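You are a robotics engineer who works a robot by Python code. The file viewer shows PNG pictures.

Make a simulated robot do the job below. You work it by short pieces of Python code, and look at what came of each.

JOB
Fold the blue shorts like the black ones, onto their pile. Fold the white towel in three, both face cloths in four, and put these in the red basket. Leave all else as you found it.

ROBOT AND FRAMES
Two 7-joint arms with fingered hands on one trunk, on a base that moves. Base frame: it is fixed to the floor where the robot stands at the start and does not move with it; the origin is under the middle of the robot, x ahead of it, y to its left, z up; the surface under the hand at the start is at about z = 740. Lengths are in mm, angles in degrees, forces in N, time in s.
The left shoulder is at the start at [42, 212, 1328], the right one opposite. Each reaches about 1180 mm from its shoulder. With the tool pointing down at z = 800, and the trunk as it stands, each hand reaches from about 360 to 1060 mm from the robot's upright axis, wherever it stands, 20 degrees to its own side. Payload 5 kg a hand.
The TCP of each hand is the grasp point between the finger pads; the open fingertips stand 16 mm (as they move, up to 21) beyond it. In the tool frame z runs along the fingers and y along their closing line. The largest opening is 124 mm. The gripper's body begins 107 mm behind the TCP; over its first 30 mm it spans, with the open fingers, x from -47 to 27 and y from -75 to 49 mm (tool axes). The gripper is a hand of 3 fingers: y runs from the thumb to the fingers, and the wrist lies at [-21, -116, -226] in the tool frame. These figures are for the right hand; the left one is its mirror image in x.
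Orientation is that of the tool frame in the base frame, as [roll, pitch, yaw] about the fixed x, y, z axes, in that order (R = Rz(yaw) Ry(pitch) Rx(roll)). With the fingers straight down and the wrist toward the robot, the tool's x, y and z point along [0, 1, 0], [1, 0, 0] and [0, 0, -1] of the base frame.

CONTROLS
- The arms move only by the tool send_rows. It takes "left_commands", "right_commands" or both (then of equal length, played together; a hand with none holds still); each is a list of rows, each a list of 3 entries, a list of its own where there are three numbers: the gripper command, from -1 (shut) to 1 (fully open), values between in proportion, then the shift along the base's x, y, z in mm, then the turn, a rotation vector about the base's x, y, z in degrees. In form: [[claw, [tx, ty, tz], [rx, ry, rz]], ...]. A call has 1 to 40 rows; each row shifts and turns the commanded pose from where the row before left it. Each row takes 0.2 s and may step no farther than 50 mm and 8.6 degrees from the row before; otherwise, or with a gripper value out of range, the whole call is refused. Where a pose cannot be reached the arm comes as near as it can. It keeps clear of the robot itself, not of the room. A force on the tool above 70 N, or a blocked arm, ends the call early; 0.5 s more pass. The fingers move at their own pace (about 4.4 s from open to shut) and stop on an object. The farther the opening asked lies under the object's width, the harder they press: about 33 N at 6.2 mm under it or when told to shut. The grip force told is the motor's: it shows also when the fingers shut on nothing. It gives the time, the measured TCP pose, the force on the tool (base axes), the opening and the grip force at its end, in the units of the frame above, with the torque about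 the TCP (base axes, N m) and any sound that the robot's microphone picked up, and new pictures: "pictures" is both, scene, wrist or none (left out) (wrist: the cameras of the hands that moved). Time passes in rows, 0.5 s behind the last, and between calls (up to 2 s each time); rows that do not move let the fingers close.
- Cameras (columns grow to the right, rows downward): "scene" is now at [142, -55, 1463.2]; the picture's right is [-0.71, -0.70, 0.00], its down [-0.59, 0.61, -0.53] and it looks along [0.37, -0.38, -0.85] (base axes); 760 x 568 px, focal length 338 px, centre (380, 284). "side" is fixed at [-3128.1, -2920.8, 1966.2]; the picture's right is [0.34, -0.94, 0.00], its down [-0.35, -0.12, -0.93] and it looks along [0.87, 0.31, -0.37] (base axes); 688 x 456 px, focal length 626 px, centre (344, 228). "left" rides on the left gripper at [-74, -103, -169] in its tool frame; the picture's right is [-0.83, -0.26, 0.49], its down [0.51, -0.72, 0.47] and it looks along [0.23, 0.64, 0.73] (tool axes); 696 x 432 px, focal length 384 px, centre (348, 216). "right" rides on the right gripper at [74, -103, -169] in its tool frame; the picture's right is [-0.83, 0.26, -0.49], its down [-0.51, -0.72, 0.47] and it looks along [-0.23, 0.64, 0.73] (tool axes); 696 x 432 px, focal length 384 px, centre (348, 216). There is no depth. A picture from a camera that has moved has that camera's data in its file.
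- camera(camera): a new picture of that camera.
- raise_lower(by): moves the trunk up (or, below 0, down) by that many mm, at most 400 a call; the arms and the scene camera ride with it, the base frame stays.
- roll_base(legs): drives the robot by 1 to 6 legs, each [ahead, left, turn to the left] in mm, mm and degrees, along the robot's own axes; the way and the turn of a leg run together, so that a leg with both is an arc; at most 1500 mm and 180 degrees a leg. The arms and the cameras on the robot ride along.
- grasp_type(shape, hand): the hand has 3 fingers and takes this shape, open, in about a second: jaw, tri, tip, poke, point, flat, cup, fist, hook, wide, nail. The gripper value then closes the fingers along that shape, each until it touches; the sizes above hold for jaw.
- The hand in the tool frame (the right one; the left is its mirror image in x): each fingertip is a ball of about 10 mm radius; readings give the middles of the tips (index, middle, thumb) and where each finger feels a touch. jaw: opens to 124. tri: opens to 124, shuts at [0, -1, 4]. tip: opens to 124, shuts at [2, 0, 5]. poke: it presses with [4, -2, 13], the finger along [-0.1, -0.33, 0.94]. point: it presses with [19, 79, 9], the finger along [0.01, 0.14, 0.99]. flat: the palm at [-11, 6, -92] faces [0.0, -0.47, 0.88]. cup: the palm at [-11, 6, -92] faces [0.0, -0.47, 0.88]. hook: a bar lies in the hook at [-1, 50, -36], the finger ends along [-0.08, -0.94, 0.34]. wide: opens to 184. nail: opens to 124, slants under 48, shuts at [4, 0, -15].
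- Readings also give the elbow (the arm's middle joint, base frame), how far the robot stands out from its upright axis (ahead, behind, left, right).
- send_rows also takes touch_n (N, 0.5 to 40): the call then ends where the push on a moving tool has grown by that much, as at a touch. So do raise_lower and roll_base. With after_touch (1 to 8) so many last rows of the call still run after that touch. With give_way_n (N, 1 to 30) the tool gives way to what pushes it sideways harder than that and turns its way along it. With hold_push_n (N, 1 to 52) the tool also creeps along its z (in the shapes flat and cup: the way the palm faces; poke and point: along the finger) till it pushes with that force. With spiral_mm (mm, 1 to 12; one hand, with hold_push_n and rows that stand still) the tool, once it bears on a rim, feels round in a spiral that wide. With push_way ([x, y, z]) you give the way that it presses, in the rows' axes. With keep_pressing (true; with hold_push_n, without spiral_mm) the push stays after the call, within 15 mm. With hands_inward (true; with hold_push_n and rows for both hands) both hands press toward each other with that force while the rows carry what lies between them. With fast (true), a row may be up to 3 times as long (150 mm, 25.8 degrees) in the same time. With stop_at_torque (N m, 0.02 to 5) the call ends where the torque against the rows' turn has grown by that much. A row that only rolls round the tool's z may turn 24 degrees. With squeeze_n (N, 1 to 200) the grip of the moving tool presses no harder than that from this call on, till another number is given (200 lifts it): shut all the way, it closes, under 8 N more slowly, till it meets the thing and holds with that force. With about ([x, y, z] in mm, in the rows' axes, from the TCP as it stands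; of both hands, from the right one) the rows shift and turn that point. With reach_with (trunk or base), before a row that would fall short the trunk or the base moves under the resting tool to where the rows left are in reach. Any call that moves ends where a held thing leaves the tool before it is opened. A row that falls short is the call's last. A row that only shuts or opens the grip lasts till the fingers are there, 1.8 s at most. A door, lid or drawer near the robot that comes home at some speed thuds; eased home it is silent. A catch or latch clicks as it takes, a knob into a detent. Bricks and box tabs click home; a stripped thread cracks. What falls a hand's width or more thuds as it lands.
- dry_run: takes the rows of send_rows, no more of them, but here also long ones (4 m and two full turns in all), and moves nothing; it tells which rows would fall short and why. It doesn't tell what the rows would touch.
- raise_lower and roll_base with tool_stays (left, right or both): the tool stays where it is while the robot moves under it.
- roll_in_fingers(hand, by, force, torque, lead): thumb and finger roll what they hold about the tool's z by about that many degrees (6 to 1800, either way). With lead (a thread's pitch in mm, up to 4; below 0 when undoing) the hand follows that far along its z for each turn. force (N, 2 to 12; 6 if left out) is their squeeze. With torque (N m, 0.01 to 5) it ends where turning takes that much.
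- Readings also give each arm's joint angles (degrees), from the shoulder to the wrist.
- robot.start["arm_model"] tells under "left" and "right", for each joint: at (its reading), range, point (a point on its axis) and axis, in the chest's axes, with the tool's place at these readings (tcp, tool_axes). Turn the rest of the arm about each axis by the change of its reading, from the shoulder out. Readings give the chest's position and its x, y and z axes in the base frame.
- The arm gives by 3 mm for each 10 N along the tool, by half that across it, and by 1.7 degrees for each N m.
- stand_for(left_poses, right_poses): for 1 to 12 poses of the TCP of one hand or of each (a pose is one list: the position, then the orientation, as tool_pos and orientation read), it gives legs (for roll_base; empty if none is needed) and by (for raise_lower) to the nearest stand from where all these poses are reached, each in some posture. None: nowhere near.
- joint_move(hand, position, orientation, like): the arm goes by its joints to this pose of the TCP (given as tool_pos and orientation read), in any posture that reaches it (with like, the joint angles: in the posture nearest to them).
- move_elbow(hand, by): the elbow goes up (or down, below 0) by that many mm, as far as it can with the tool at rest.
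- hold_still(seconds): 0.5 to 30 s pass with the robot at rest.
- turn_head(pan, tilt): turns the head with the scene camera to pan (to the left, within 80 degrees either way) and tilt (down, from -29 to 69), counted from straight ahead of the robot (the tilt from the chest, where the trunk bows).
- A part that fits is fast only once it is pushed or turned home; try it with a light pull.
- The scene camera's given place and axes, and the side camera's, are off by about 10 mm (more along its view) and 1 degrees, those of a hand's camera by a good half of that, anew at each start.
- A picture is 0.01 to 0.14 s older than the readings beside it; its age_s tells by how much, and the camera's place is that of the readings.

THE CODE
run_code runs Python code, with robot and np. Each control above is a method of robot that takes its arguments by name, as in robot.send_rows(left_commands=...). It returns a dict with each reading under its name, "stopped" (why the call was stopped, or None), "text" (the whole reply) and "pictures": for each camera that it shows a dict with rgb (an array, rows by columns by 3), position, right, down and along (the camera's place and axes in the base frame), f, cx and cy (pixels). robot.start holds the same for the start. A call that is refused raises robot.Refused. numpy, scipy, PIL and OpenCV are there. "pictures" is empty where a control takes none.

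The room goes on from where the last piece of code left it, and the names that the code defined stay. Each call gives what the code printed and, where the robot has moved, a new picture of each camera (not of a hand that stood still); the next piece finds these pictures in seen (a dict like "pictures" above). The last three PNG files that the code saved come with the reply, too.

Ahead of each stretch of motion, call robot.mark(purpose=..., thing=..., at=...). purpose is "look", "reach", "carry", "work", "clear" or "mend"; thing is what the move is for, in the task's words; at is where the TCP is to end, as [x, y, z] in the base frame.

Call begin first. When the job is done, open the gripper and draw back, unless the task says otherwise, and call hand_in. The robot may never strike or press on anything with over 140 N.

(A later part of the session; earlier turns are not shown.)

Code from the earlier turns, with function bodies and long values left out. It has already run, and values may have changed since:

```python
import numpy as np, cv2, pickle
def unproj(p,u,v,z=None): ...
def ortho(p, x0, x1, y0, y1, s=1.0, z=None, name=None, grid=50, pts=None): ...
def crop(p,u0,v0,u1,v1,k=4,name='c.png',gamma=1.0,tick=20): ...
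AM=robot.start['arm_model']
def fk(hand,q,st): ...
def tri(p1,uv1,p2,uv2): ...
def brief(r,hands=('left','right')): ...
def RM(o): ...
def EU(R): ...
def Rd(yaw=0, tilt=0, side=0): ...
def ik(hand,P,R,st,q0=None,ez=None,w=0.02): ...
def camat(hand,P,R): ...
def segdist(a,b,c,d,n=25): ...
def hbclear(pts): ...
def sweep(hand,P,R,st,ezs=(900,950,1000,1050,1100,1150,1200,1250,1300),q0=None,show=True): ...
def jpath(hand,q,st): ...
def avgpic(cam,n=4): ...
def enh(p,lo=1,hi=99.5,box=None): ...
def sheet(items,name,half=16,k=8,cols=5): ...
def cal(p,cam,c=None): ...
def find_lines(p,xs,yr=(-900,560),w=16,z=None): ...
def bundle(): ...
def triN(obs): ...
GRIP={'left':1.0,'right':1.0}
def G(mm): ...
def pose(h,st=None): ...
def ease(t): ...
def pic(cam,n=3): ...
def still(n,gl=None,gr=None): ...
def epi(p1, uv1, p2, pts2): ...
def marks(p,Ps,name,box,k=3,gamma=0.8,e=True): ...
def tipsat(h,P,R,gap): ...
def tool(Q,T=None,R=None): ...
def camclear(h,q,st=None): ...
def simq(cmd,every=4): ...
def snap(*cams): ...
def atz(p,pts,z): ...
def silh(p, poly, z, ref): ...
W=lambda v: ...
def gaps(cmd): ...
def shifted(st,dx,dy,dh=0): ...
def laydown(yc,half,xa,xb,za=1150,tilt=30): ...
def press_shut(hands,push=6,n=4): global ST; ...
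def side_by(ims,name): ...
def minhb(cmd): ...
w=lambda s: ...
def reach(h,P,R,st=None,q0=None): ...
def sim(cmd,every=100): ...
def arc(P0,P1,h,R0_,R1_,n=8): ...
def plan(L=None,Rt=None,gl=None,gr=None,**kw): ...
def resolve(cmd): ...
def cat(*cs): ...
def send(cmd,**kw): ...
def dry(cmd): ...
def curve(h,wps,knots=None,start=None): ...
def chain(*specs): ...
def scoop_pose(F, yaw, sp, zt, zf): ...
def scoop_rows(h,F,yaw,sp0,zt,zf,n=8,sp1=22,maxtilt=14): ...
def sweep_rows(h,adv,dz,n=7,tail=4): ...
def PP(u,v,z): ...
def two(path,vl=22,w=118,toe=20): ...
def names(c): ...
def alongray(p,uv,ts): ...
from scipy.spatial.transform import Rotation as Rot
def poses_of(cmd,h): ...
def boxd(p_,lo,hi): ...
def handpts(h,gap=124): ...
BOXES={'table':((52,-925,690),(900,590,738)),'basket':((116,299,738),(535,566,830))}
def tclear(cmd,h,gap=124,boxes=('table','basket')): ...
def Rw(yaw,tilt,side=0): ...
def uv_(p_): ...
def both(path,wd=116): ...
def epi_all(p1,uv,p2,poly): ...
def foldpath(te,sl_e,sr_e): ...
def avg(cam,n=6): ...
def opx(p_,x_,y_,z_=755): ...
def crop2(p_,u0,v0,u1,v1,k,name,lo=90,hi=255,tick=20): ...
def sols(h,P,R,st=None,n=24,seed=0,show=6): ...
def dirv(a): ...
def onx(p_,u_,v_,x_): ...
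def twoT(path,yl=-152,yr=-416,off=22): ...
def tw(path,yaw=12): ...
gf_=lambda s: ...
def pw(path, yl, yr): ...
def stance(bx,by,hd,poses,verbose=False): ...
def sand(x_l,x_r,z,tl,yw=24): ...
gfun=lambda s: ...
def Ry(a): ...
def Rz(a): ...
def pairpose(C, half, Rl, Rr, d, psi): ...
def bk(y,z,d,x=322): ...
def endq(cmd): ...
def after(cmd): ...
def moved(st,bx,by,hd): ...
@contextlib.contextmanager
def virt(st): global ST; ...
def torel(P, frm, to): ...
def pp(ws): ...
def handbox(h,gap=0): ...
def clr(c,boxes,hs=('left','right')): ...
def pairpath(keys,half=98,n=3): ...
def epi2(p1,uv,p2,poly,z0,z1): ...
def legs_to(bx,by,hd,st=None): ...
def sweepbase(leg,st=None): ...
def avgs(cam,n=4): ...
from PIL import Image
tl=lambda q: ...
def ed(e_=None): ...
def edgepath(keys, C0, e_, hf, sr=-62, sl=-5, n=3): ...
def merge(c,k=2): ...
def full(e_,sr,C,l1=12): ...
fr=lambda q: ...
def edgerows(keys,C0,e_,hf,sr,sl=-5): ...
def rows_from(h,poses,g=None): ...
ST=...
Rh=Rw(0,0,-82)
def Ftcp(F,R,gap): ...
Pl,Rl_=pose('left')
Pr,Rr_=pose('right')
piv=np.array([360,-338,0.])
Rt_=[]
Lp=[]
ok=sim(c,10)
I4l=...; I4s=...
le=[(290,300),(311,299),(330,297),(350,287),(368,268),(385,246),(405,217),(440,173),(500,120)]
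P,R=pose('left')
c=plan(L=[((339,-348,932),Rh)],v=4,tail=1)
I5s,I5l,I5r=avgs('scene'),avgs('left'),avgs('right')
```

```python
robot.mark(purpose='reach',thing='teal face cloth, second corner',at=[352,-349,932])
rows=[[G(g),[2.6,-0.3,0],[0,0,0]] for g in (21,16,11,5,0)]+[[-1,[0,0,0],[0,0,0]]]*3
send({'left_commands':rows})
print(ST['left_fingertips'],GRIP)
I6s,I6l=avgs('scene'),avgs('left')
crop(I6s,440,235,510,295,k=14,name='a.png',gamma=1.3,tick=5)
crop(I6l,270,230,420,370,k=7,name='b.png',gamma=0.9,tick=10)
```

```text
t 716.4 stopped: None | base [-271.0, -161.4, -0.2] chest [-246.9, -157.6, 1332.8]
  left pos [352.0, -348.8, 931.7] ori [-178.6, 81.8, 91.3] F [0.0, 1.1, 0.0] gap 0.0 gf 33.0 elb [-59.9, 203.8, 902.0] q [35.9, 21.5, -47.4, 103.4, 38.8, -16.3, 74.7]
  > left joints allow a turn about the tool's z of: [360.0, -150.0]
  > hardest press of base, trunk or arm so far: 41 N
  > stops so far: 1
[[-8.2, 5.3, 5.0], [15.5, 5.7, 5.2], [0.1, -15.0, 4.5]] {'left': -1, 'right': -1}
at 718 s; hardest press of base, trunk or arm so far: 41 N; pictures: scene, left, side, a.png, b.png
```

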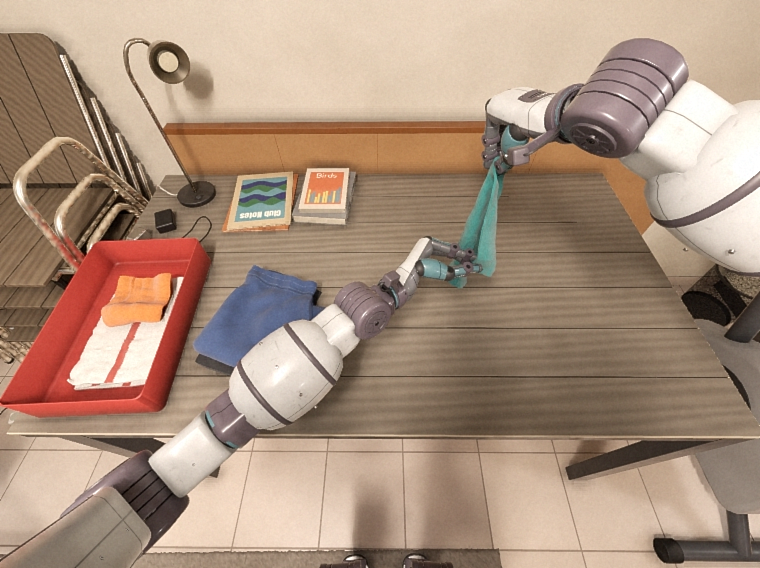

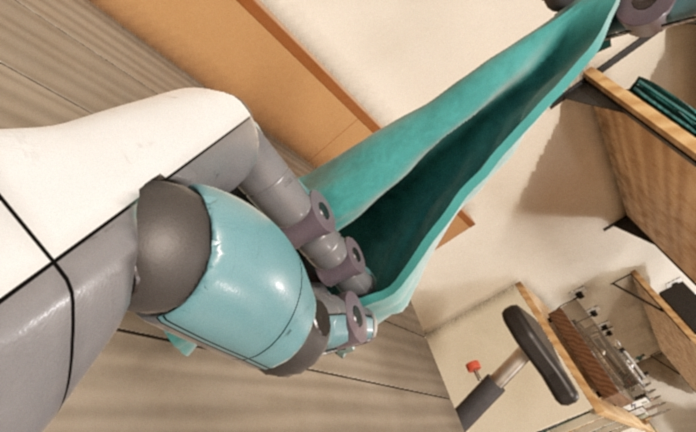

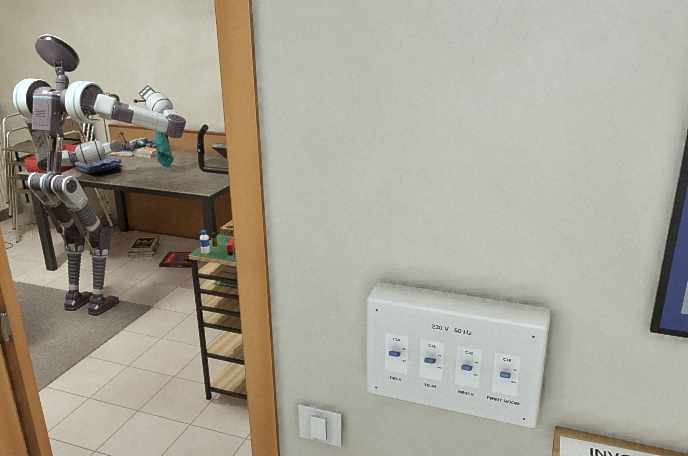

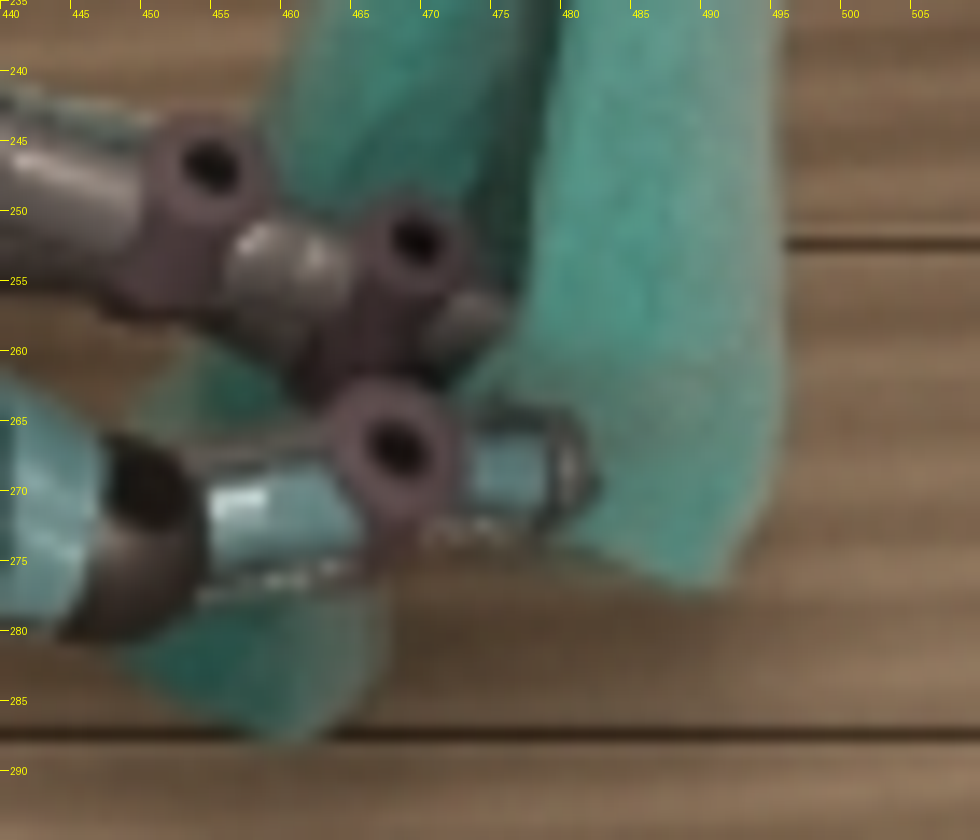

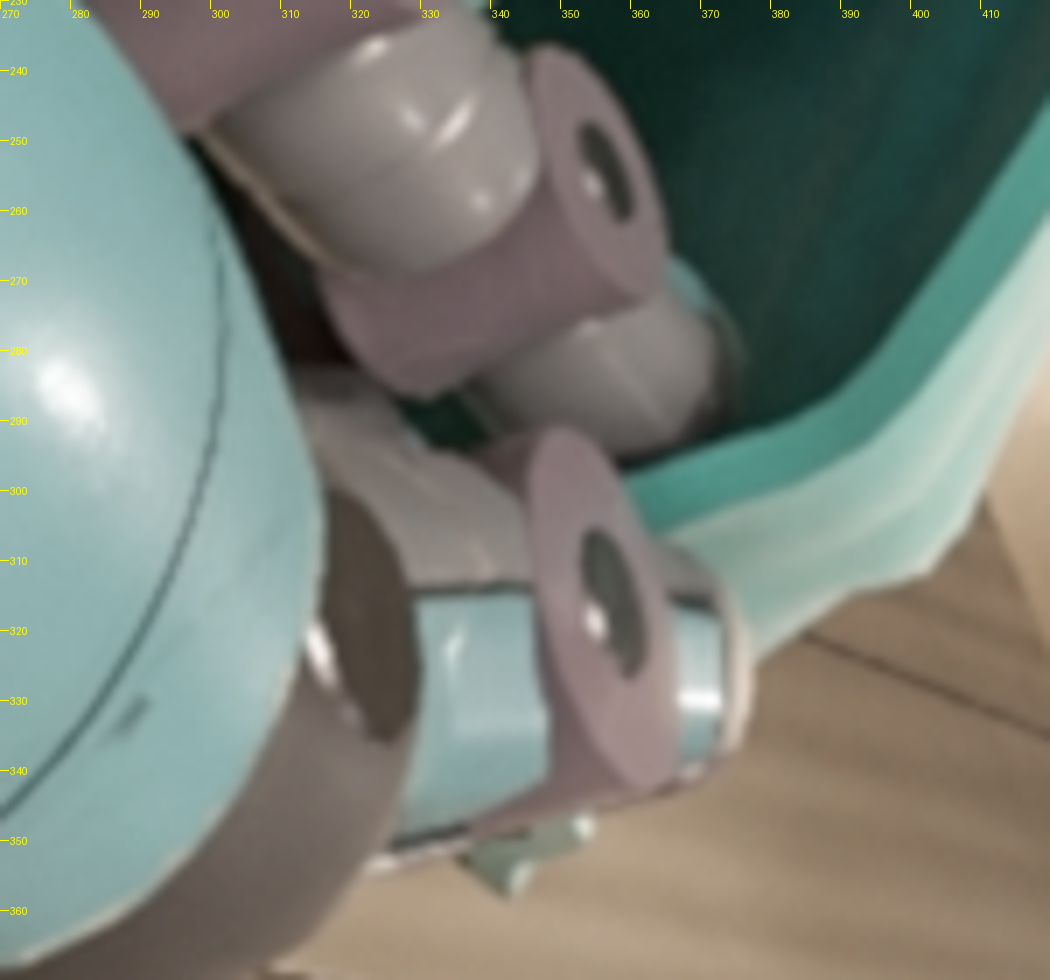

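```python
Pl,Rl_=pose('left');Pr,Rr_=pose('right')
def spread(xe=320,yc=-350,ze=1055,d=196,yw=8,tl=20):
    v0=Pr-Pl;v1=np.array([0,-d,0.]);C0=(Pr+Pl)/2;C1=np.array([xe,yc,ze])
    om=np.arccos(v0@v1/np.linalg.norm(v0)/d)
    L=[];Rt=[]
    for f in (.25,.5,.75,1):
        v=(np.sin((1-f)*om)*v0+np.sin(f*om)*v1)/np.sin(om);C=C0+(C1-C0)*f+[0,0,14*np.sin(np.pi*f)]
        L.append((C-v/2,Rw(-yw*f,tl*f,-82+72*f)));Rt.append((C+v/2,Rw(18+(yw-18)*f,16+(tl-16)*f,-8+8*f)))
    return L,Rt
for kw in (dict(),dict(yw=14),dict(yw=12,tl=10)):
    L,Rt_=spread(**kw);c=plan(L=L,Rt=Rt_,v=25,w=6)
    print(kw,sim(c,4))
print([(a[0].round(),b[0].round()) for a,b in zip(L,Rt_)])
```

```text
left 3 [ 343. -326.  946.] [ 36.  24. -45. 110.  33. -28.  74.] elb [-59. 223. 910.]
   right 3 [ 416. -383. 1123.] [ 68.  59. -45. 127.  39. -71.  40.] elb [  -7. -766. 1172.]
   left 7 [ 330. -286.  985.] [ 42.  28. -46. 122.  23. -51.  73.] elb [-22. 254. 942.]
   right 7 [ 382. -423. 1117.] [ 62.  67. -42. 131.  40. -65.  45.] elb [ -67. -802. 1197.]
   left 11 [ 323. -259. 1026.] [ 52.  27. -51. 129.  14. -75.  68.] elb [ 39. 246. 976.]
   right 11 [ 345. -444. 1085.] [ 54.  75. -41. 135.  34. -58.  54.] elb [-121. -825. 1222.]
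   left 15 [ 320. -252. 1054.] [ 59.  24. -57. 131.   7. -90.  63.] elb [  86.  216. 1001.]
   right 15 [ 321. -448. 1056.] [ 48.  78. -42. 137.  27. -55.  62.] elb [-146. -833. 1235.]
   left 16 [ 320. -252. 1055.] [ 59.  23. -58. 131.   6. -91.  63.] elb [  88.  214. 1002.]
   right 16 [ 320. -448. 1055.] [ 48.  78. -42. 138.  27. -55.  62.] elb [-147. -833. 1236.]
  rows 17 {'err': 0, 'hb': 181, 'arms': 88, 'cam': 53, 'low': 96}
{} True
   left 3 [ 343. -327.  946.] [ 37.  25. -46. 110.  34. -27.  74.] elb [-53. 228. 915.]
   right 3 [ 416. -383. 1123.] [ 68.  59. -45. 127.  40. -70.  39.] elb [  -9. -767. 1173.]
   left 7 [ 330. -286.  984.] [ 45.  30. -48. 121.  27. -48.  71.] elb [-11. 267. 955.]
   right 7 [ 382. -423. 1117.] [ 62.  68. -42. 130.  43. -62.  42.] elb [ -73. -806. 1202.]
   left 11 [ 323. -259. 1026.] [ 54.  30. -53. 128.  20. -70.  66.] elb [ 47. 267. 995.]
   right 11 [ 345. -444. 1085.] [ 54.  76. -41. 134.  38. -53.  49.] elb [-130. -830. 1234.]
   left 15 [ 320. -252. 1054.] [ 61.  27. -58. 131.  12. -84.  62.] elb [  90.  242. 1020.]
   right 15 [ 321. -448. 1056.] [ 48.  80. -42. 136.  32. -47.  56.] elb [-156. -837. 1251.]
   left 16 [ 320. -252. 1055.] [ 61.  27. -59. 131.  12. -85.  62.] elb [  92.  241. 1021.]
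   right 16 [ 320. -448. 1055.] [ 48.  81. -42. 136.  32. -47.  57.] elb [-157. -838. 1252.]
  rows 17 {'err': 0, 'hb': 181, 'arms': 121, 'cam': 55, 'low': 96}
{'yw': 14} True
   left 3 [ 343. -326.  947.] [ 37.  24. -46. 110.  34. -28.  75.] elb [-52. 227. 915.]
   right 3 [ 416. -383. 1123.] [ 69.  58. -45. 126.  41. -72.  39.] elb [  -3. -764. 1174.]
   left 7 [ 330. -285.  985.] [ 46.  29. -48. 120.  30. -52.  74.] elb [  0. 264. 960.]
   right 7 [ 382. -423. 1117.] [ 65.  66. -43. 129.  47. -68.  40.] elb [ -53. -797. 1199.]
   left 11 [ 323. -259. 1026.] [ 58.  29. -53. 126.  27. -76.  69.] elb [  72.  260. 1013.]
   right 11 [ 345. -444. 1085.] [ 59.  72. -42. 132.  48. -63.  44.] elb [-100. -819. 1220.]
   left 15 [ 320. -252. 1054.] [ 67.  26. -59. 128.  24. -91.  65.] elb [ 123.  232. 1051.]
   right 15 [ 321. -448. 1056.] [ 55.  76. -43. 133.  46. -60.  48.] elb [-123. -827. 1230.]
   left 16 [ 320. -252. 1055.] [ 67.  26. -59. 128.  24. -92.  65.] elb [ 125.  231. 1053.]
   right 16 [ 320. -448. 1055.] [ 55.  76. -43. 134.  45. -60.  48.] elb [-124. -827. 1230.]
  rows 17 {'err': 0, 'hb': 181, 'arms': 100, 'cam': 51, 'low': 96}
{'yw': 12, 'tl': 10} True
[(array([ 338., -312.,  958.]), array([ 407., -396., 1125.])), (array([ 329., -281.,  990.]), array([ 381., -424., 1116.])), (array([ 323., -260., 1023.]), array([ 352., -442., 1091.])), (array([ 320., -252., 1055.]), array([ 320., -448., 1055.]))]
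at 718 s; hardest press of base, trunk or arm so far: 41 N; pictures: none, as the robot has not moved
```

```python
print([j['range'] for j in AM['left']['joints']] if isinstance(AM['left'],dict) and 'joints' in AM['left'] else AM['left'])
def tp(path,X0,yl,yr,yw=8,dl=(0,0,0),dr=(0,0,0),sl=-10,sr=0):
    L=[];Rt=[]
    for s_,z_,tl in path:
        L.append((np.array([X0+s_,yl,z_])+dl,Rw(-yw,tl,sl)));Rt.append((np.array([X0+s_,yr,z_])+dr,Rw(yw,tl,sr)))
    return L,Rt
LAND=[(-20,1006,20),(-25,990,20),(-3,976,20),(31,952,18),(65,922,16),(95,892,14),(117,870,12),(127,860,12)]
BACK=[(121,856,13),(105,845,16),(82,828,21),(56,807,27),(32,789,32),(13,779,35),(3,776,35),(0,776,35)]
for X0,yc in ((370,-345),(400,-345)):
    L,Rt_=spread(xe=X0-6,yc=yc,ze=1050)
    c1=plan(L=L,Rt=Rt_,v=25,w=6)
    L2,R2=tp(LAND+BACK,X0,yc+105,yc-105)
    c=plan(L=L+L2,Rt=Rt_+R2,v=30,w=7)
    print(X0,sim(c,8))
    clr(c,[b for b in BOXES if 'pile' in b] or list(BOXES)[:1],hs=('left',))
print(BOXES)
```

```text
{'at': [46.53, 14.48, -45.56, 109.24, 4.44, -93.55, 47.63], 'range': [[-66.0, 170.0], [-23.0, 147.0], [-147.0, 147.0], [2.0, 144.0], [-164.0, 164.0], [-115.0, 115.0], [-172.0, 172.0]], 'point': [[20.0, 127.9, 0.0], [20.0, 211.7, 0.0], [120.8, 247.6, -95.6], [378.1, 306.5, -304.9], [458.0, 202.9, -240.5], [561.7, -17.8, -65.3], [606.3, -17.8, -97.5]], 'axis': [[0.0, -1.0, 0.0], [0.688, 0.0, 0.7257], [-0.7027, -0.25, 0.6661], [-0.3642, -0.6779, -0.6386], [-0.3455, 0.7351, -0.5833], [-0.4301, -0.6765, -0.5978], [-0.811, -0.0013, 0.585]], 'slides': [False, False, False, False, False, False, False], 'tcp': [739.1, -39.0, -246.5], 'tool_axes': [[-0.0031, 1.0, -0.002], [0.9553, 0.0035, 0.2957], [0.2957, -0.001, -0.9553]]}
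Traceback (most recent call last):
  File "code345", line 13, in <module>
    c=plan(L=L+L2,Rt=Rt_+R2,v=30,w=7)
  File "code64", line 4, in plan
    c=_plan(L,Rt,gl,gr,**kw)
  File "code20", line 29, in plan
    P,R=c(s);dP=np.diff(P,axis=0);dR=(R[1:]*R[:-1].inv()).as_rotvec(degrees=True)
        ~^^^
  File "code20", line 21, in <lambda>
    return lambda s:(fp(np.clip(s,0,1)),fr(np.clip(s,0,1))),knots
                                        ~~^^^^^^^^^^^^^^^^
ValueError: Interpolation times must be within the range [0.0, 0.9999999999999998], both inclusive.
at 718 s; hardest press of base, trunk or arm so far: 41 N; pictures: none, as the robot has not moved
```

```python
def kn_(h,wp):
    P,R=pose(h);t=[0]
    for p_,r_ in wp:
        p_=np.array(p_,float);t.append(t[-1]+np.linalg.norm(p_-P)+3*np.degrees(Rot.from_matrix(r_@R.T).magnitude())+1e-3);P,R=p_,r_
    t=np.array(t)/t[-1];t[-1]=1.0;return t
for X0,yc in ((370,-345),(400,-345)):
    L,Rt_=spread(xe=X0-6,yc=yc,ze=1050)
    L2,R2=tp(LAND+BACK,X0,yc+105,yc-105)
    c=plan(L=L+L2,Rt=Rt_+R2,v=30,w=7,knots=kn_('left',L+L2))
    print(X0,sim(c,8))
print(BOXES)
```

```text
left 7 [ 350. -324.  947.] [ 37.  24. -46. 110.  33. -28.  74.] elb [-53. 225. 914.]
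   right 7 [ 422. -383. 1122.] [ 68.  58. -45. 126.  39. -71.  40.] elb [  -4. -763. 1170.]
   left 15 [ 353. -268. 1001.] [ 48.  28. -48. 122.  21. -59.  70.] elb [ 17. 257. 967.]
   right 15 [ 396. -430. 1105.] [ 61.  67. -42. 129.  39. -63.  46.] elb [ -67. -800. 1191.]
   left 23 [ 348. -240. 1001.] [ 57.  27. -59. 126.   5. -82.  64.] elb [ 68. 240. 997.]
   right 23 [ 348. -450. 1001.] [ 44.  73. -43. 132.  22. -52.  61.] elb [-135. -821. 1194.]
   left 31 [ 470. -240.  887.] [ 59.  23. -60. 102.  11. -65.  60.] elb [  86.  214. 1000.]
   right 31 [ 470. -450.  887.] [ 53.  57. -51. 107.  28. -48.  46.] elb [ -47. -755. 1106.]
   left 39 [ 422. -240.  804.] [ 45.  25. -61. 103. -18. -52.  71.] elb [ -8. 224. 935.]
   right 39 [ 422. -450.  804.] [ 28.  53. -38. 108.  -6. -32.  62.] elb [-146. -738. 1031.]
   left 47 [ 371. -240.  776.] [ 36.  25. -60. 105. -36. -48.  79.] elb [-71. 227. 907.]
   right 47 [ 371. -450.  776.] [ 12.  46. -25. 109. -25. -24.  69.] elb [-231. -706.  984.]
   left 48 [ 370. -240.  776.] [ 36.  25. -60. 105. -37. -48.  79.] elb [-72. 227. 907.]
   right 48 [ 370. -450.  776.] [ 12.  46. -25. 109. -25. -24.  69.] elb [-232. -706.  984.]
  rows 49 {'err': 0, 'hb': 183, 'arms': 88, 'cam': 46, 'low': 63}
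370 True
   left 7 [ 355. -321.  949.] [ 38.  24. -46. 110.  33. -29.  74.] elb [-45. 228. 918.]
   right 7 [ 426. -386. 1123.] [ 68.  58. -45. 125.  39. -71.  40.] elb [  -3. -763. 1170.]
   left 15 [ 374. -262. 1009.] [ 52.  28. -50. 121.  21. -62.  69.] elb [ 40. 255. 983.]
   right 15 [ 411. -435. 1098.] [ 60.  66. -42. 126.  38. -62.  45.] elb [ -63. -797. 1185.]
   left 23 [ 395. -240.  977.] [ 58.  27. -60. 119.   6. -76.  64.] elb [  75.  239. 1003.]
   right 23 [ 395. -450.  977.] [ 47.  67. -44. 124.  22. -50.  56.] elb [-108. -802. 1157.]
   left 31 [ 523. -240.  857.] [ 61.  21. -60.  91.  14. -59.  58.] elb [ 104.  193. 1008.]
   right 31 [ 523. -450.  857.] [ 56.  51. -52.  97.  30. -45.  40.] elb [ -13. -724. 1086.]
   left 39 [ 430. -240.  788.] [ 42.  23. -59. 100. -27. -46.  75.] elb [-25. 215. 922.]
   right 39 [ 430. -450.  788.] [ 23.  47. -31. 105. -13. -27.  61.] elb [-168. -708.  992.]
   left 45 [ 400. -240.  776.] [ 37.  24. -59. 101. -35. -45.  78.] elb [-57. 217. 909.]
   right 45 [ 400. -450.  776.] [ 15.  44. -25. 106. -20. -23.  63.] elb [-212. -692.  972.]
  rows 46 {'err': 0, 'hb': 188, 'arms': 90, 'cam': 49, 'low': 64}
400 True
{'table': ((52, -925, 690), (900, 590, 738)), 'basket': ((116, 299, 738), (535, 566, 830)), 'towel': ((170, 350, 738), (472, 532, 765)), 'wallR': ((112, 300, 738), (535, 316, 830)), 'wallL': ((112, 570, 738), (535, 586, 830)), 'wallN': ((108, 300, 738), (120, 586, 830)), 'wallF': ((526, 300, 738), (538, 586, 830)), 'pile': ((145, -78, 738), (475, 260, 812)), 'books': ((690, -62, 738), (900, 130, 800)), 'teal': ((465, -110, 738), (680, 25, 792))}
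at 718 s; hardest press of base, trunk or arm so far: 41 N; pictures: none, as the robot has not moved
```

```python
X0=390;yc=-345
L,Rt_=spread(xe=X0-6,yc=yc,ze=1040,d=198)
c=plan(L=L,Rt=Rt_,v=24,w=6,knots=kn_('left',L),tail=2)
if sim(c,30):
    robot.mark(purpose='work',thing='teal face cloth: spread for folding',at=L[-1][0].round().tolist())
    send(c)
    print(ST['left_fingertips'],ST['right_fingertips'])
    J0s,J0l,J0r=avgs('scene'),avgs('left'),avgs('right')
    crop(J0s,370,130,600,350,k=5,name='a.png',gamma=1.0)
```

```text
left 19 [ 384. -246. 1040.] [ 62.  25. -57. 123.   9. -83.  62.] elb [  99.  225. 1019.]
   right 19 [ 384. -444. 1040.] [ 51.  69. -42. 129.  29. -56.  55.] elb [-104. -809. 1182.]
  rows 20 {'err': 0, 'hb': 188, 'arms': 90, 'cam': 54, 'low': 95}
t 721.9 stopped: None | base [-271.0, -161.4, -0.2] chest [-246.7, -157.7, 1332.4]
  left pos [384.3, -246.3, 1040.2] ori [159.6, 9.7, 78.2] F [0.0, -0.3, -0.5] gap 0.0 gf 32.5 elb [99.9, 226.7, 1020.0] q [62.0, 25.0, -57.3, 123.2, 9.7, -82.6, 62.7]
  right pos [384.1, -443.6, 1039.8] ori [159.9, -0.5, 98.1] F [0.0, 0.1, 0.1] gap 0.0 gf 32.8 elb [-104.2, -809.9, 1182.0] q [51.0, 69.5, -42.1, 128.8, 29.2, -55.1, 54.8]
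  > left joints allow a turn about the tool's z of: [260.0, -70.0]
  > right joints allow a turn about the tool's z of: [70.0, -230.0]
  > hardest press of base, trunk or arm so far: 41 N
  > stops so far: 1
[[-11.2, 6.8, 6.4], [15.2, 2.4, 2.9], [-2.3, -13.1, 3.8]] [[9.9, 5.1, 6.1], [-14.8, 4.5, 3.7], [-1.1, -12.4, 3.6]]
at 724 s; hardest press of base, trunk or arm so far: 41 N; pictures: scene, right, left, side, a.png
```

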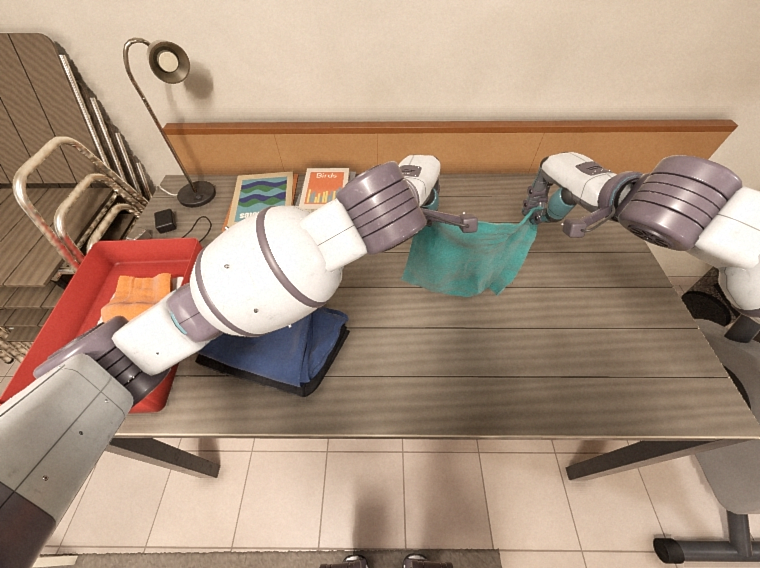

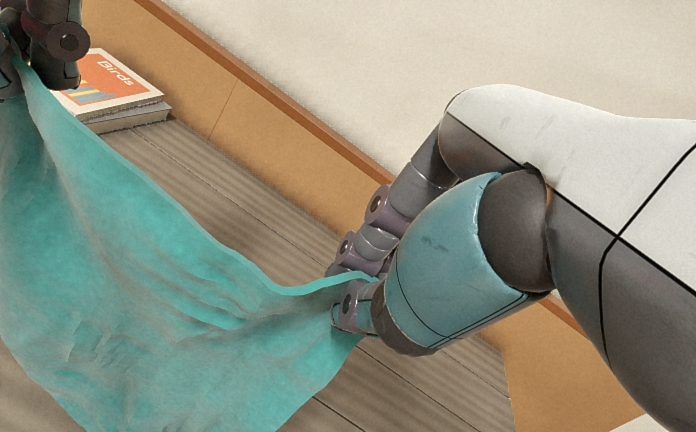

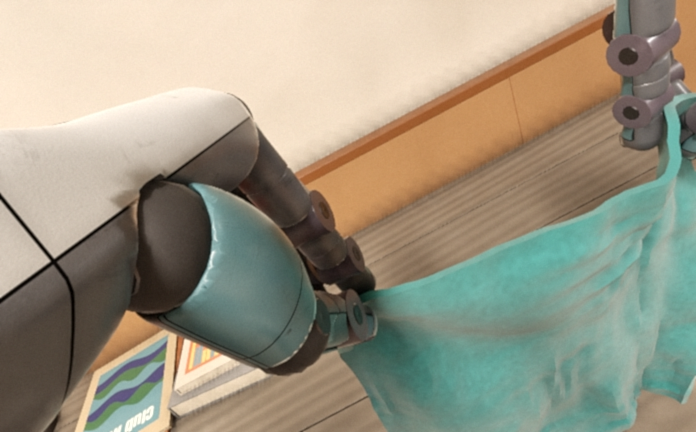

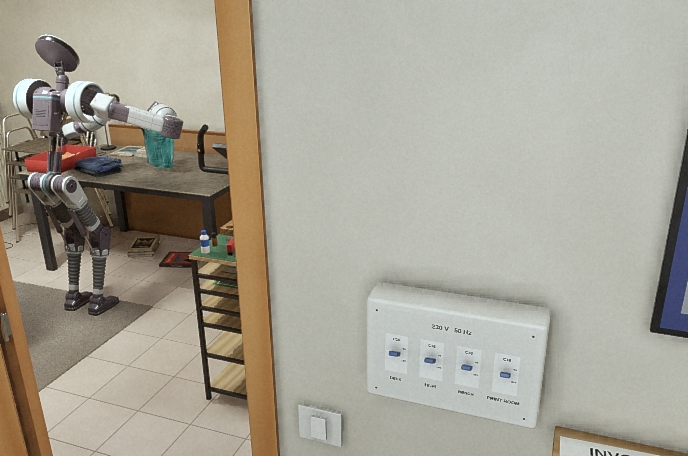

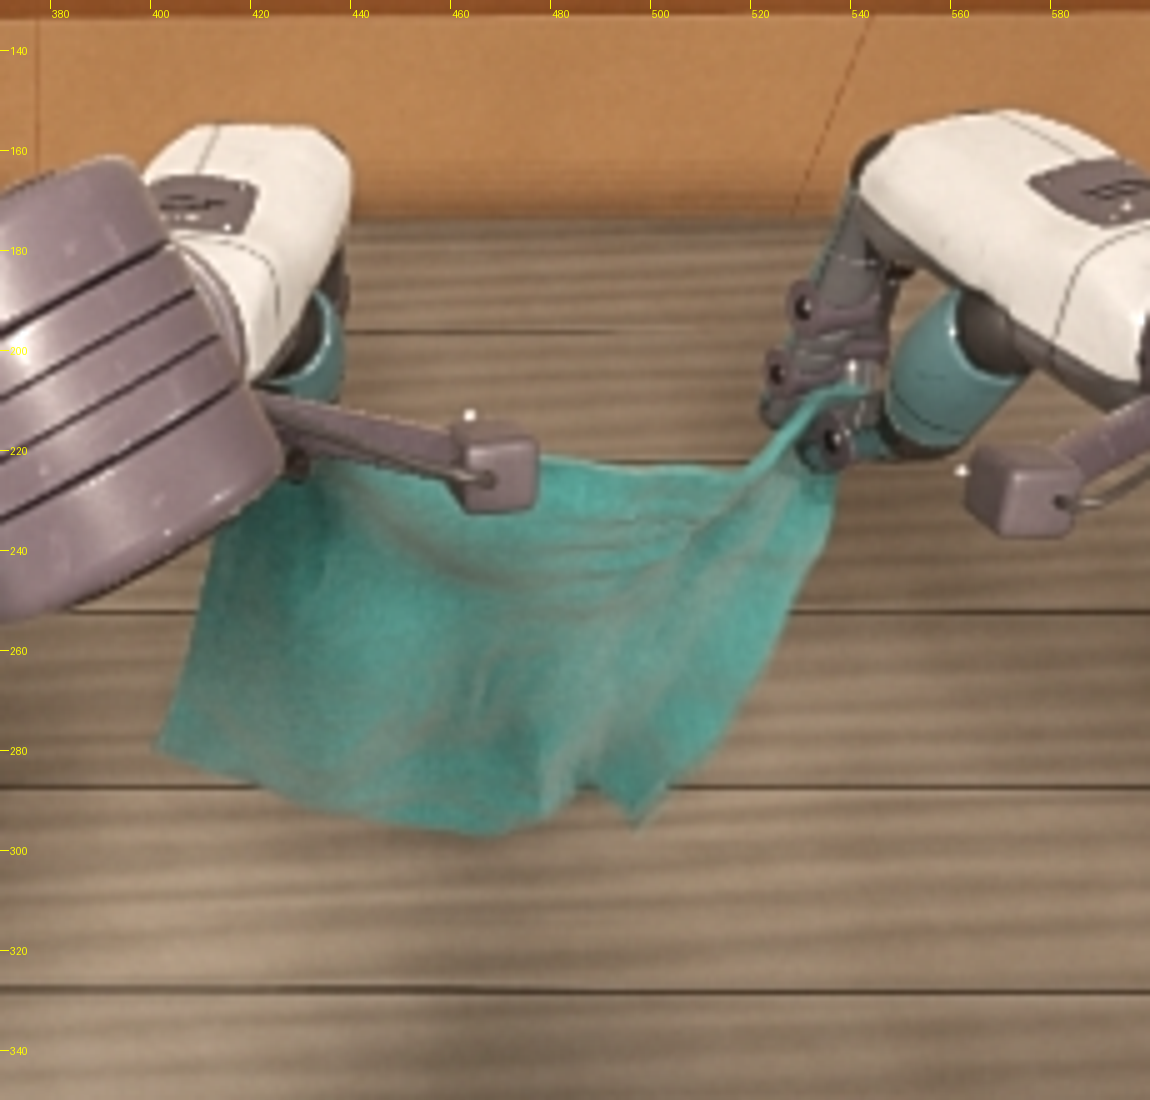

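```python
tl_=[(361,294),(400,286),(450,268),(500,248),(550,227),(600,207),(640,188),(665,178),(674,160),(672,110),(690,96)]
tr_=[(12,55),(30,72),(60,105),(100,143),(150,184),(200,228),(250,268),(278,290),(305,290),(335,279),(360,274),(378,278)]
pts=[]
for uv in tr_[:-1]:
    r_=epi2(J0r,uv,J0l,tl_,980,1080);print(uv,r_);pts.append(r_[0])
for uv in [(480,222),(500,224),(518,224),(526,216),(533,210),(541,207)]:
    print(uv,epi2(J0s,uv,J0r,tr_,980,1080),epi2(J0s,uv,J0l,tl_,980,1080))
crop(J0r,0,0,140,140,k=7,name='a.png',gamma=0.6,tick=20)
crop(J0l,300,240,420,380,k=7,name='b.png',gamma=0.7,tick=20)
Js=avgs('side');crop(Js,125,95,195,180,k=12,name='c.png',tick=10)
```

```text
(12, 55) ([360.0, -260.0, 1055.0], np.float64(0.1))
(30, 72) ([367.0, -263.0, 1048.0], np.float64(0.0))
(60, 105) ([370.0, -277.0, 1040.0], np.float64(0.0))
(100, 143) ([361.0, -304.0, 1042.0], np.float64(0.0))
(150, 184) ([401.0, -313.0, 1004.0], np.float64(0.0))
(200, 228) ([325.0, -369.0, 1066.0], np.float64(0.0))
(250, 268) ([333.0, -391.0, 1056.0], np.float64(0.1))
(278, 290) ([345.0, -406.0, 1044.0], np.float64(0.0))
(305, 290) ([350.0, -416.0, 1048.0], np.float64(0.3))
(335, 279) ([359.0, -424.0, 1056.0], np.float64(0.1))
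(360, 274) ([359.0, -431.0, 1066.0], np.float64(0.1))
(480, 222) ([419.0, -364.0, 980.0], np.float64(0.3)) ([419.0, -364.0, 980.0], np.float64(0.5))
(500, 224) ([412.0, -403.0, 980.0], np.float64(2.9)) ([412.0, -403.0, 980.0], np.float64(1.0))
(518, 224) ([325.0, -391.0, 1063.0], np.float64(0.0)) ([340.0, -399.0, 1049.0], np.float64(0.1))
(526, 216) ([366.0, -423.0, 1043.0], np.float64(0.1)) ([348.0, -412.0, 1060.0], np.float64(0.3))
(533, 210) ([367.0, -431.0, 1056.0], np.float64(0.0)) ([362.0, -428.0, 1060.0], np.float64(0.3))
(541, 207) ([363.0, -440.0, 1067.0], np.float64(0.4)) ([369.0, -444.0, 1062.0], np.float64(5.5))
Traceback (most recent call last):
  File "code348", line 10, in <module>
    Js=avgs('side');crop(Js,125,95,195,180,k=12,name='c.png',tick=10)
  File "code238", line 2, in avgs
    ps_=[snap(cam)[0] for _ in range(n)];o=dict(ps_[0]);o['rgb']=np.mean([p_['rgb'] for p_ in ps_],0).round().astype(np.uint8);return o
         ~~~~^^^^^
  File "code33", line 6, in snap
    return [cal(robot.camera(camera=c)['pictures'][c],c) for c in cams]
            ~~~^^^^^^^^^^^^^^^^^^^^^^^^^^^^^^^^^^^^^^^^^
  File "code18", line 5, in cal
    c=CAL[cam] if c is None else c
      ~~~^^^^^
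KeyError: 'side'
at 724 s; hardest press of base, trunk or arm so far: 41 N; pictures: a.png, b.png
```

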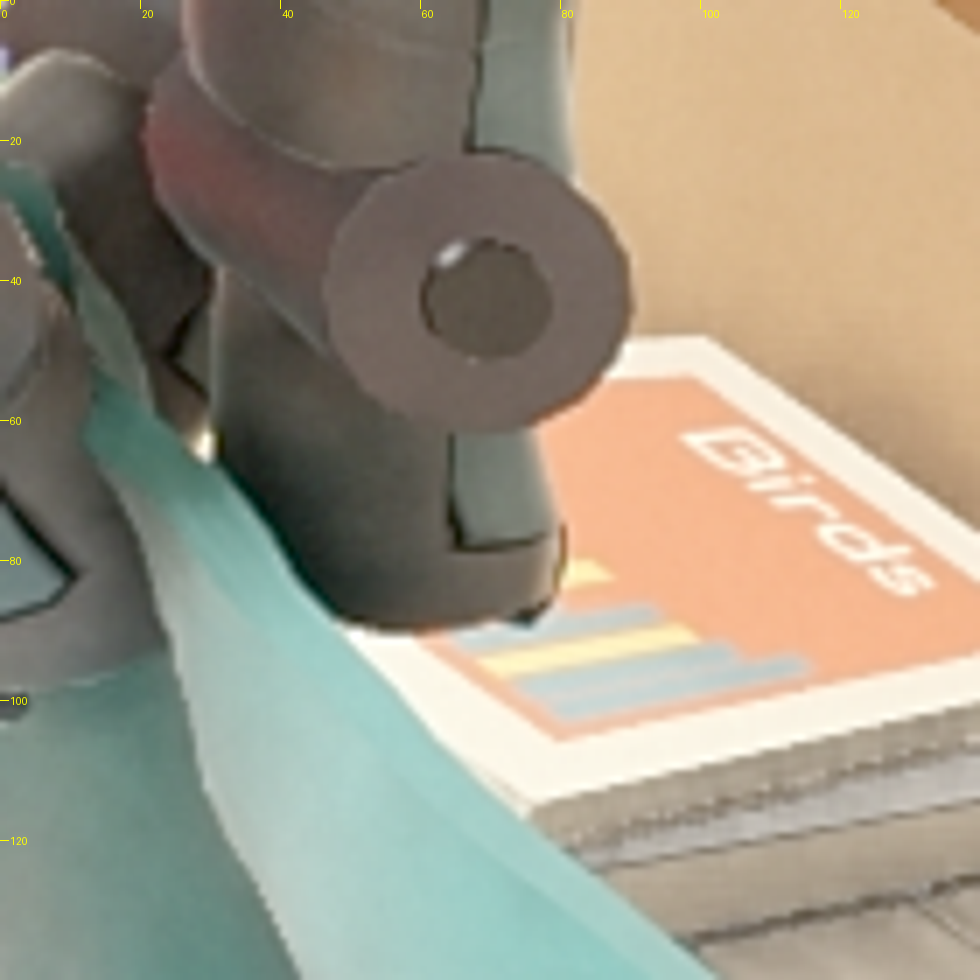

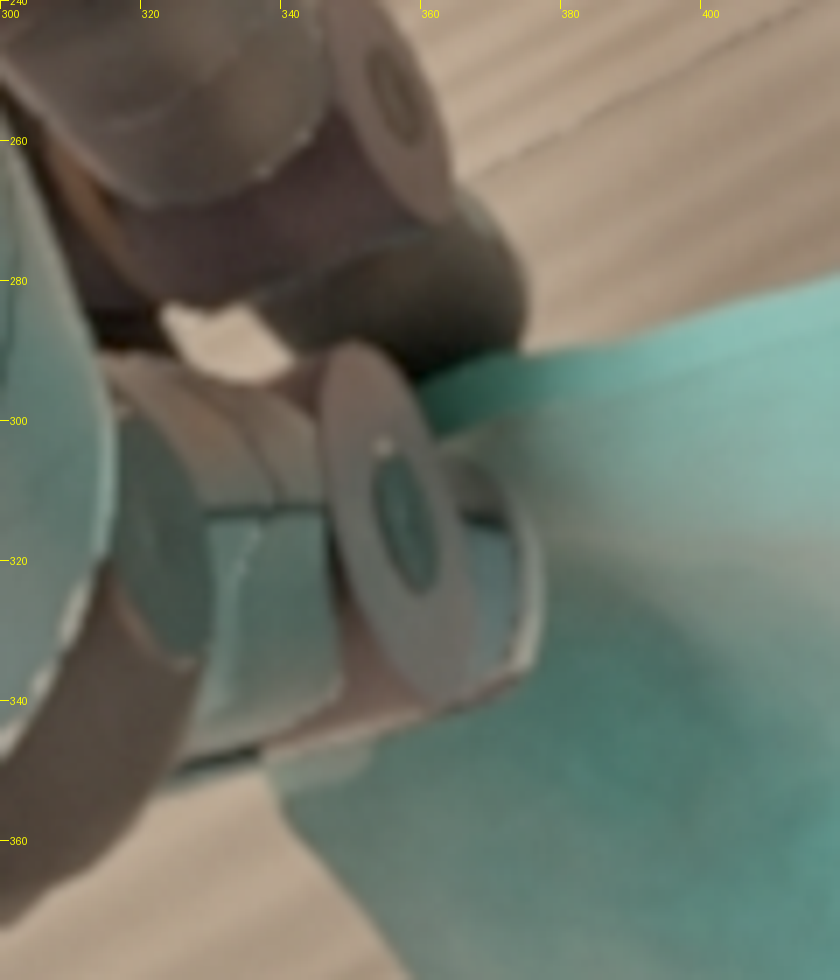

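```python
c=plan(Rt=[((386,-459,1040),Rw(1,18,3))],v=5,w=2.5,tail=3)
if sim(c,30):
    robot.mark(purpose='work',thing='teal face cloth: spread for folding',at=[386,-459,1040])
    send(c);brief(ST,('left',))
    print(ST['left_fingertips'],ST['right_fingertips'],ST['left_mean force'],ST['right_mean force'])
    J1s,J1l,J1r=avgs('scene'),avgs('left'),avgs('right')
    crop(J1s,370,130,600,350,k=5,name='a.png',gamma=1.0)
    Js=robot.camera(camera='side')['pictures']['side'];crop(Js,125,95,195,180,k=12,name='c.png',tick=10)
    Image.fromarray(J1l['rgb']).save('b.png')
```

```text
right 7 [ 386. -459. 1040.] [ 51.  69. -41. 128.  30. -60.  59.] elb [-103. -809. 1181.]
  rows 8 {'err': 0, 'hb': 187, 'arms': 92, 'cam': 70, 'low': 222}
t 726.1 stopped: None | base [-271.0, -161.4, -0.2] chest [-246.6, -157.6, 1332.4]
  right pos [385.8, -458.9, 1040.4] ori [162.1, -2.7, 91.9] F [-0.1, 0.3, 0.1] gap 0.0 gf 32.5 elb [-102.1, -809.0, 1179.8] q [51.1, 69.1, -40.9, 128.4, 29.9, -60.0, 59.1]
  > right joints allow a turn about the tool's z of: [110.0, -230.0]
  > hardest press of base, trunk or arm so far: 41 N
  > stops so far: 1
t 726.1 stopped: None | base [-271.0, -161.4, -0.2] chest [-246.6, -157.6, 1332.4]
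  left pos [384.3, -246.2, 1040.1] ori [159.6, 9.7, 78.2] F [0.0, -0.4, -0.6] gap 0.0 gf 33.1 elb [99.9, 226.7, 1020.0] q [62.0, 25.0, -57.3, 123.2, 9.7, -82.6, 62.7]
  > right joints allow a turn about the tool's z of: [110.0, -230.0]
  > hardest press of base, trunk or arm so far: 41 N
  > stops so far: 1
[[-11.2, 6.8, 6.4], [15.2, 2.4, 2.9], [-2.3, -13.1, 3.8]] [[9.9, 5.1, 6.1], [-14.8, 4.5, 3.7], [-1.1, -12.4, 3.6]] [-0.07, -0.49, -0.55] [-0.06, 0.23, 0.02]
at 726 s; hardest press of base, trunk or arm so far: 41 N; pictures: scene, right, side, a.png, c.png, b.png
```

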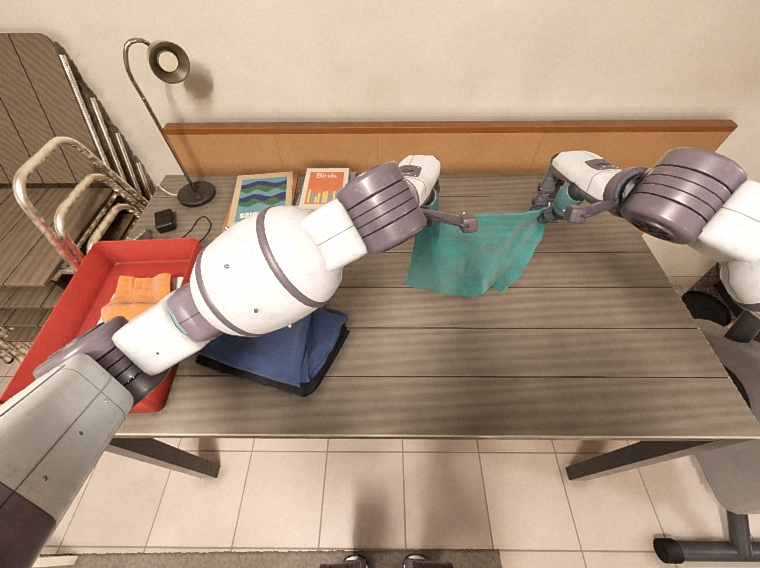

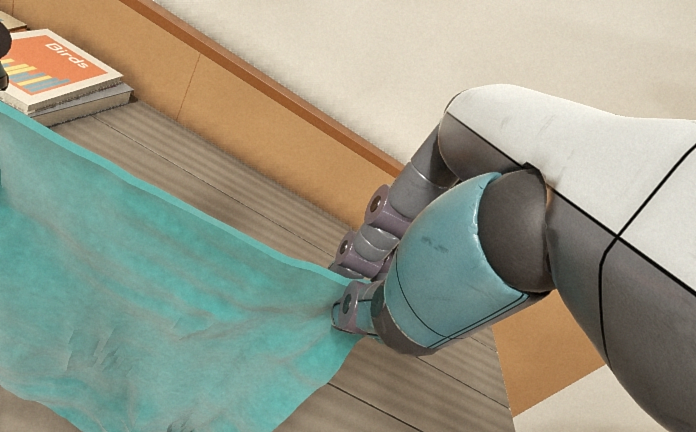

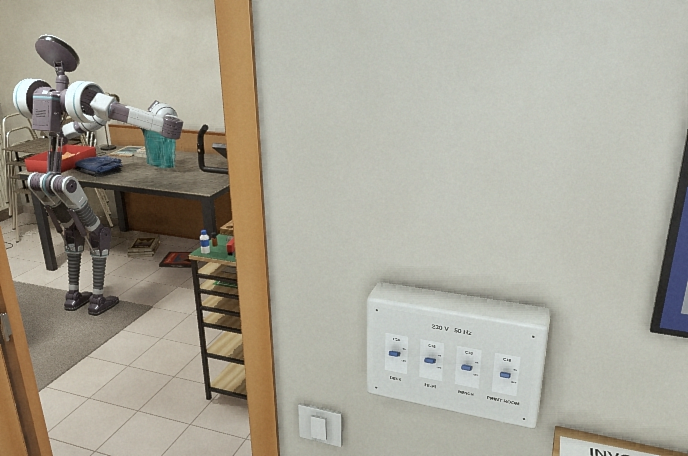

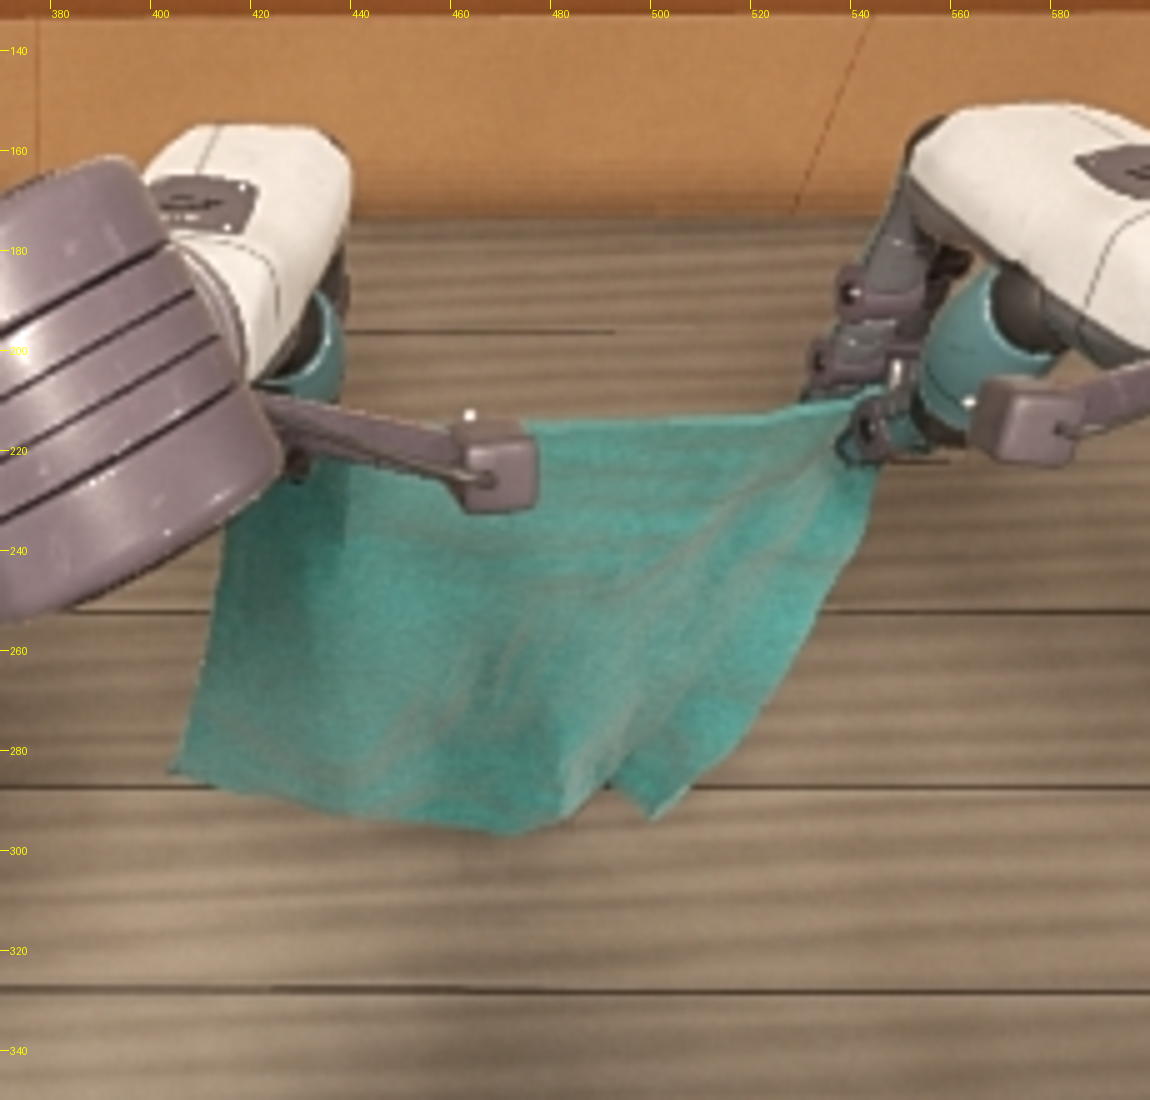

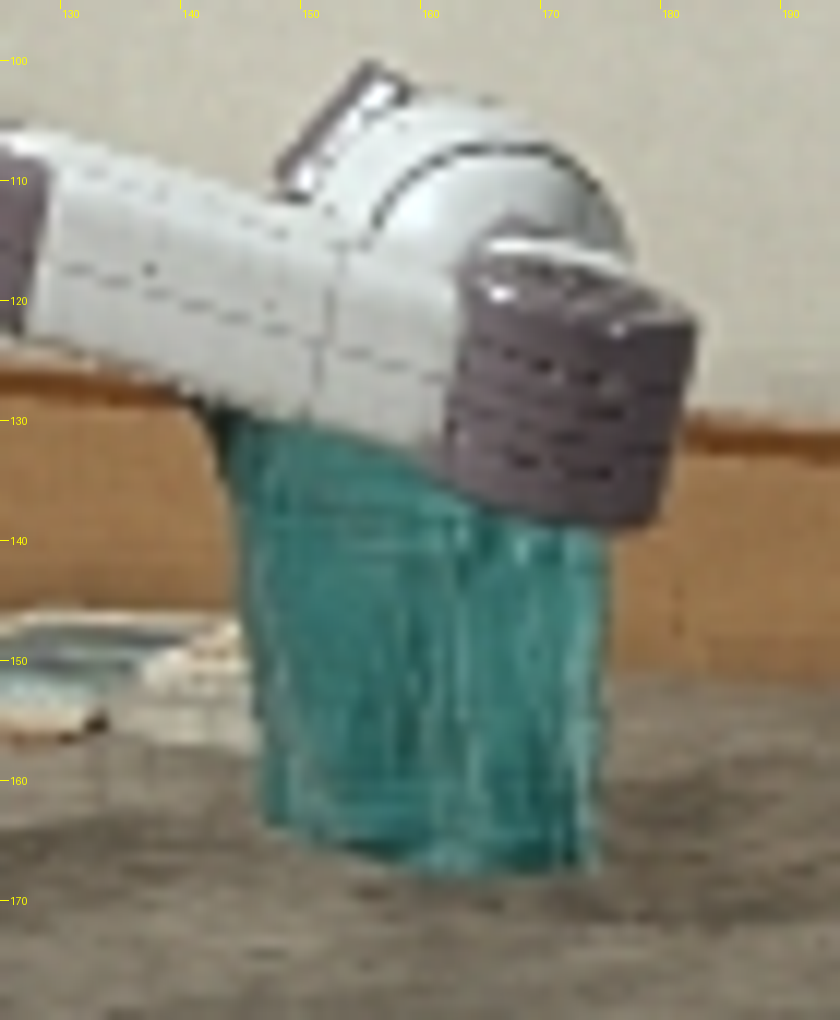

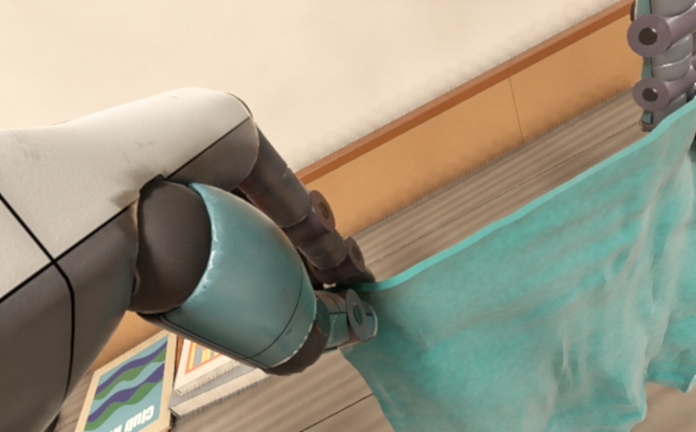

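```python
crop(J1l,580,330,696,432,k=8,name='a.png',gamma=1.0)
print(triN([(J1s,(500.5,294)),(J1l,(692,391))]),triN([(J1s,(492,286)),(J1l,(674,382))]),triN([(J1s,(481,294)),(J1l,(645,420))]))
for uv in [(404,284),(440,293),(472,297),(500,294)]:
    print(uv,[unproj(J1s,*uv,z_).round().tolist() for z_ in (785,795,805)])
print(epi2(J1s,(404,284),J1r,[(0,385),(30,402),(55,415),(75,432)],760,850))
for uv in [(440,293),(425,289),(455,295)]:print(epi2(J1s,uv,J1r,[(0,385),(30,402),(55,415),(75,432)],760,850))
crop(J1r,0,250,400,432,k=3,name='b.png',gamma=1.0)
```

```text
(array([ 358.6, -443.7,  805.9]), [[1.2, -0.5], [-2.1, 3.0]]) (array([ 347.2, -410.8,  858.1]), [[2.7, -1.3], [-5.0, 7.9]]) (array([ 356.3, -396.8,  810. ]), [[1.5, -0.4], [-3.4, 3.0]])
(404, 284) [[407.0, -216.0, 785.0], [400.0, -215.0, 795.0], [392.0, -214.0, 805.0]]
(440, 293) [[378.0, -303.0, 785.0], [371.0, -300.0, 795.0], [364.0, -298.0, 805.0]]
(472, 297) [[364.0, -379.0, 785.0], [357.0, -375.0, 795.0], [351.0, -372.0, 805.0]]
(500, 294) [[371.0, -449.0, 785.0], [365.0, -444.0, 795.0], [358.0, -440.0, 805.0]]
([425.0, -218.0, 760.0], np.float64(73.8))
([380.0, -304.0, 781.0], np.float64(0.0))
([401.0, -270.0, 770.0], np.float64(22.2))
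([378.0, -341.0, 774.0], np.float64(0.0))
at 726 s; hardest press of base, trunk or arm so far: 41 N; pictures: a.png, b.png
```

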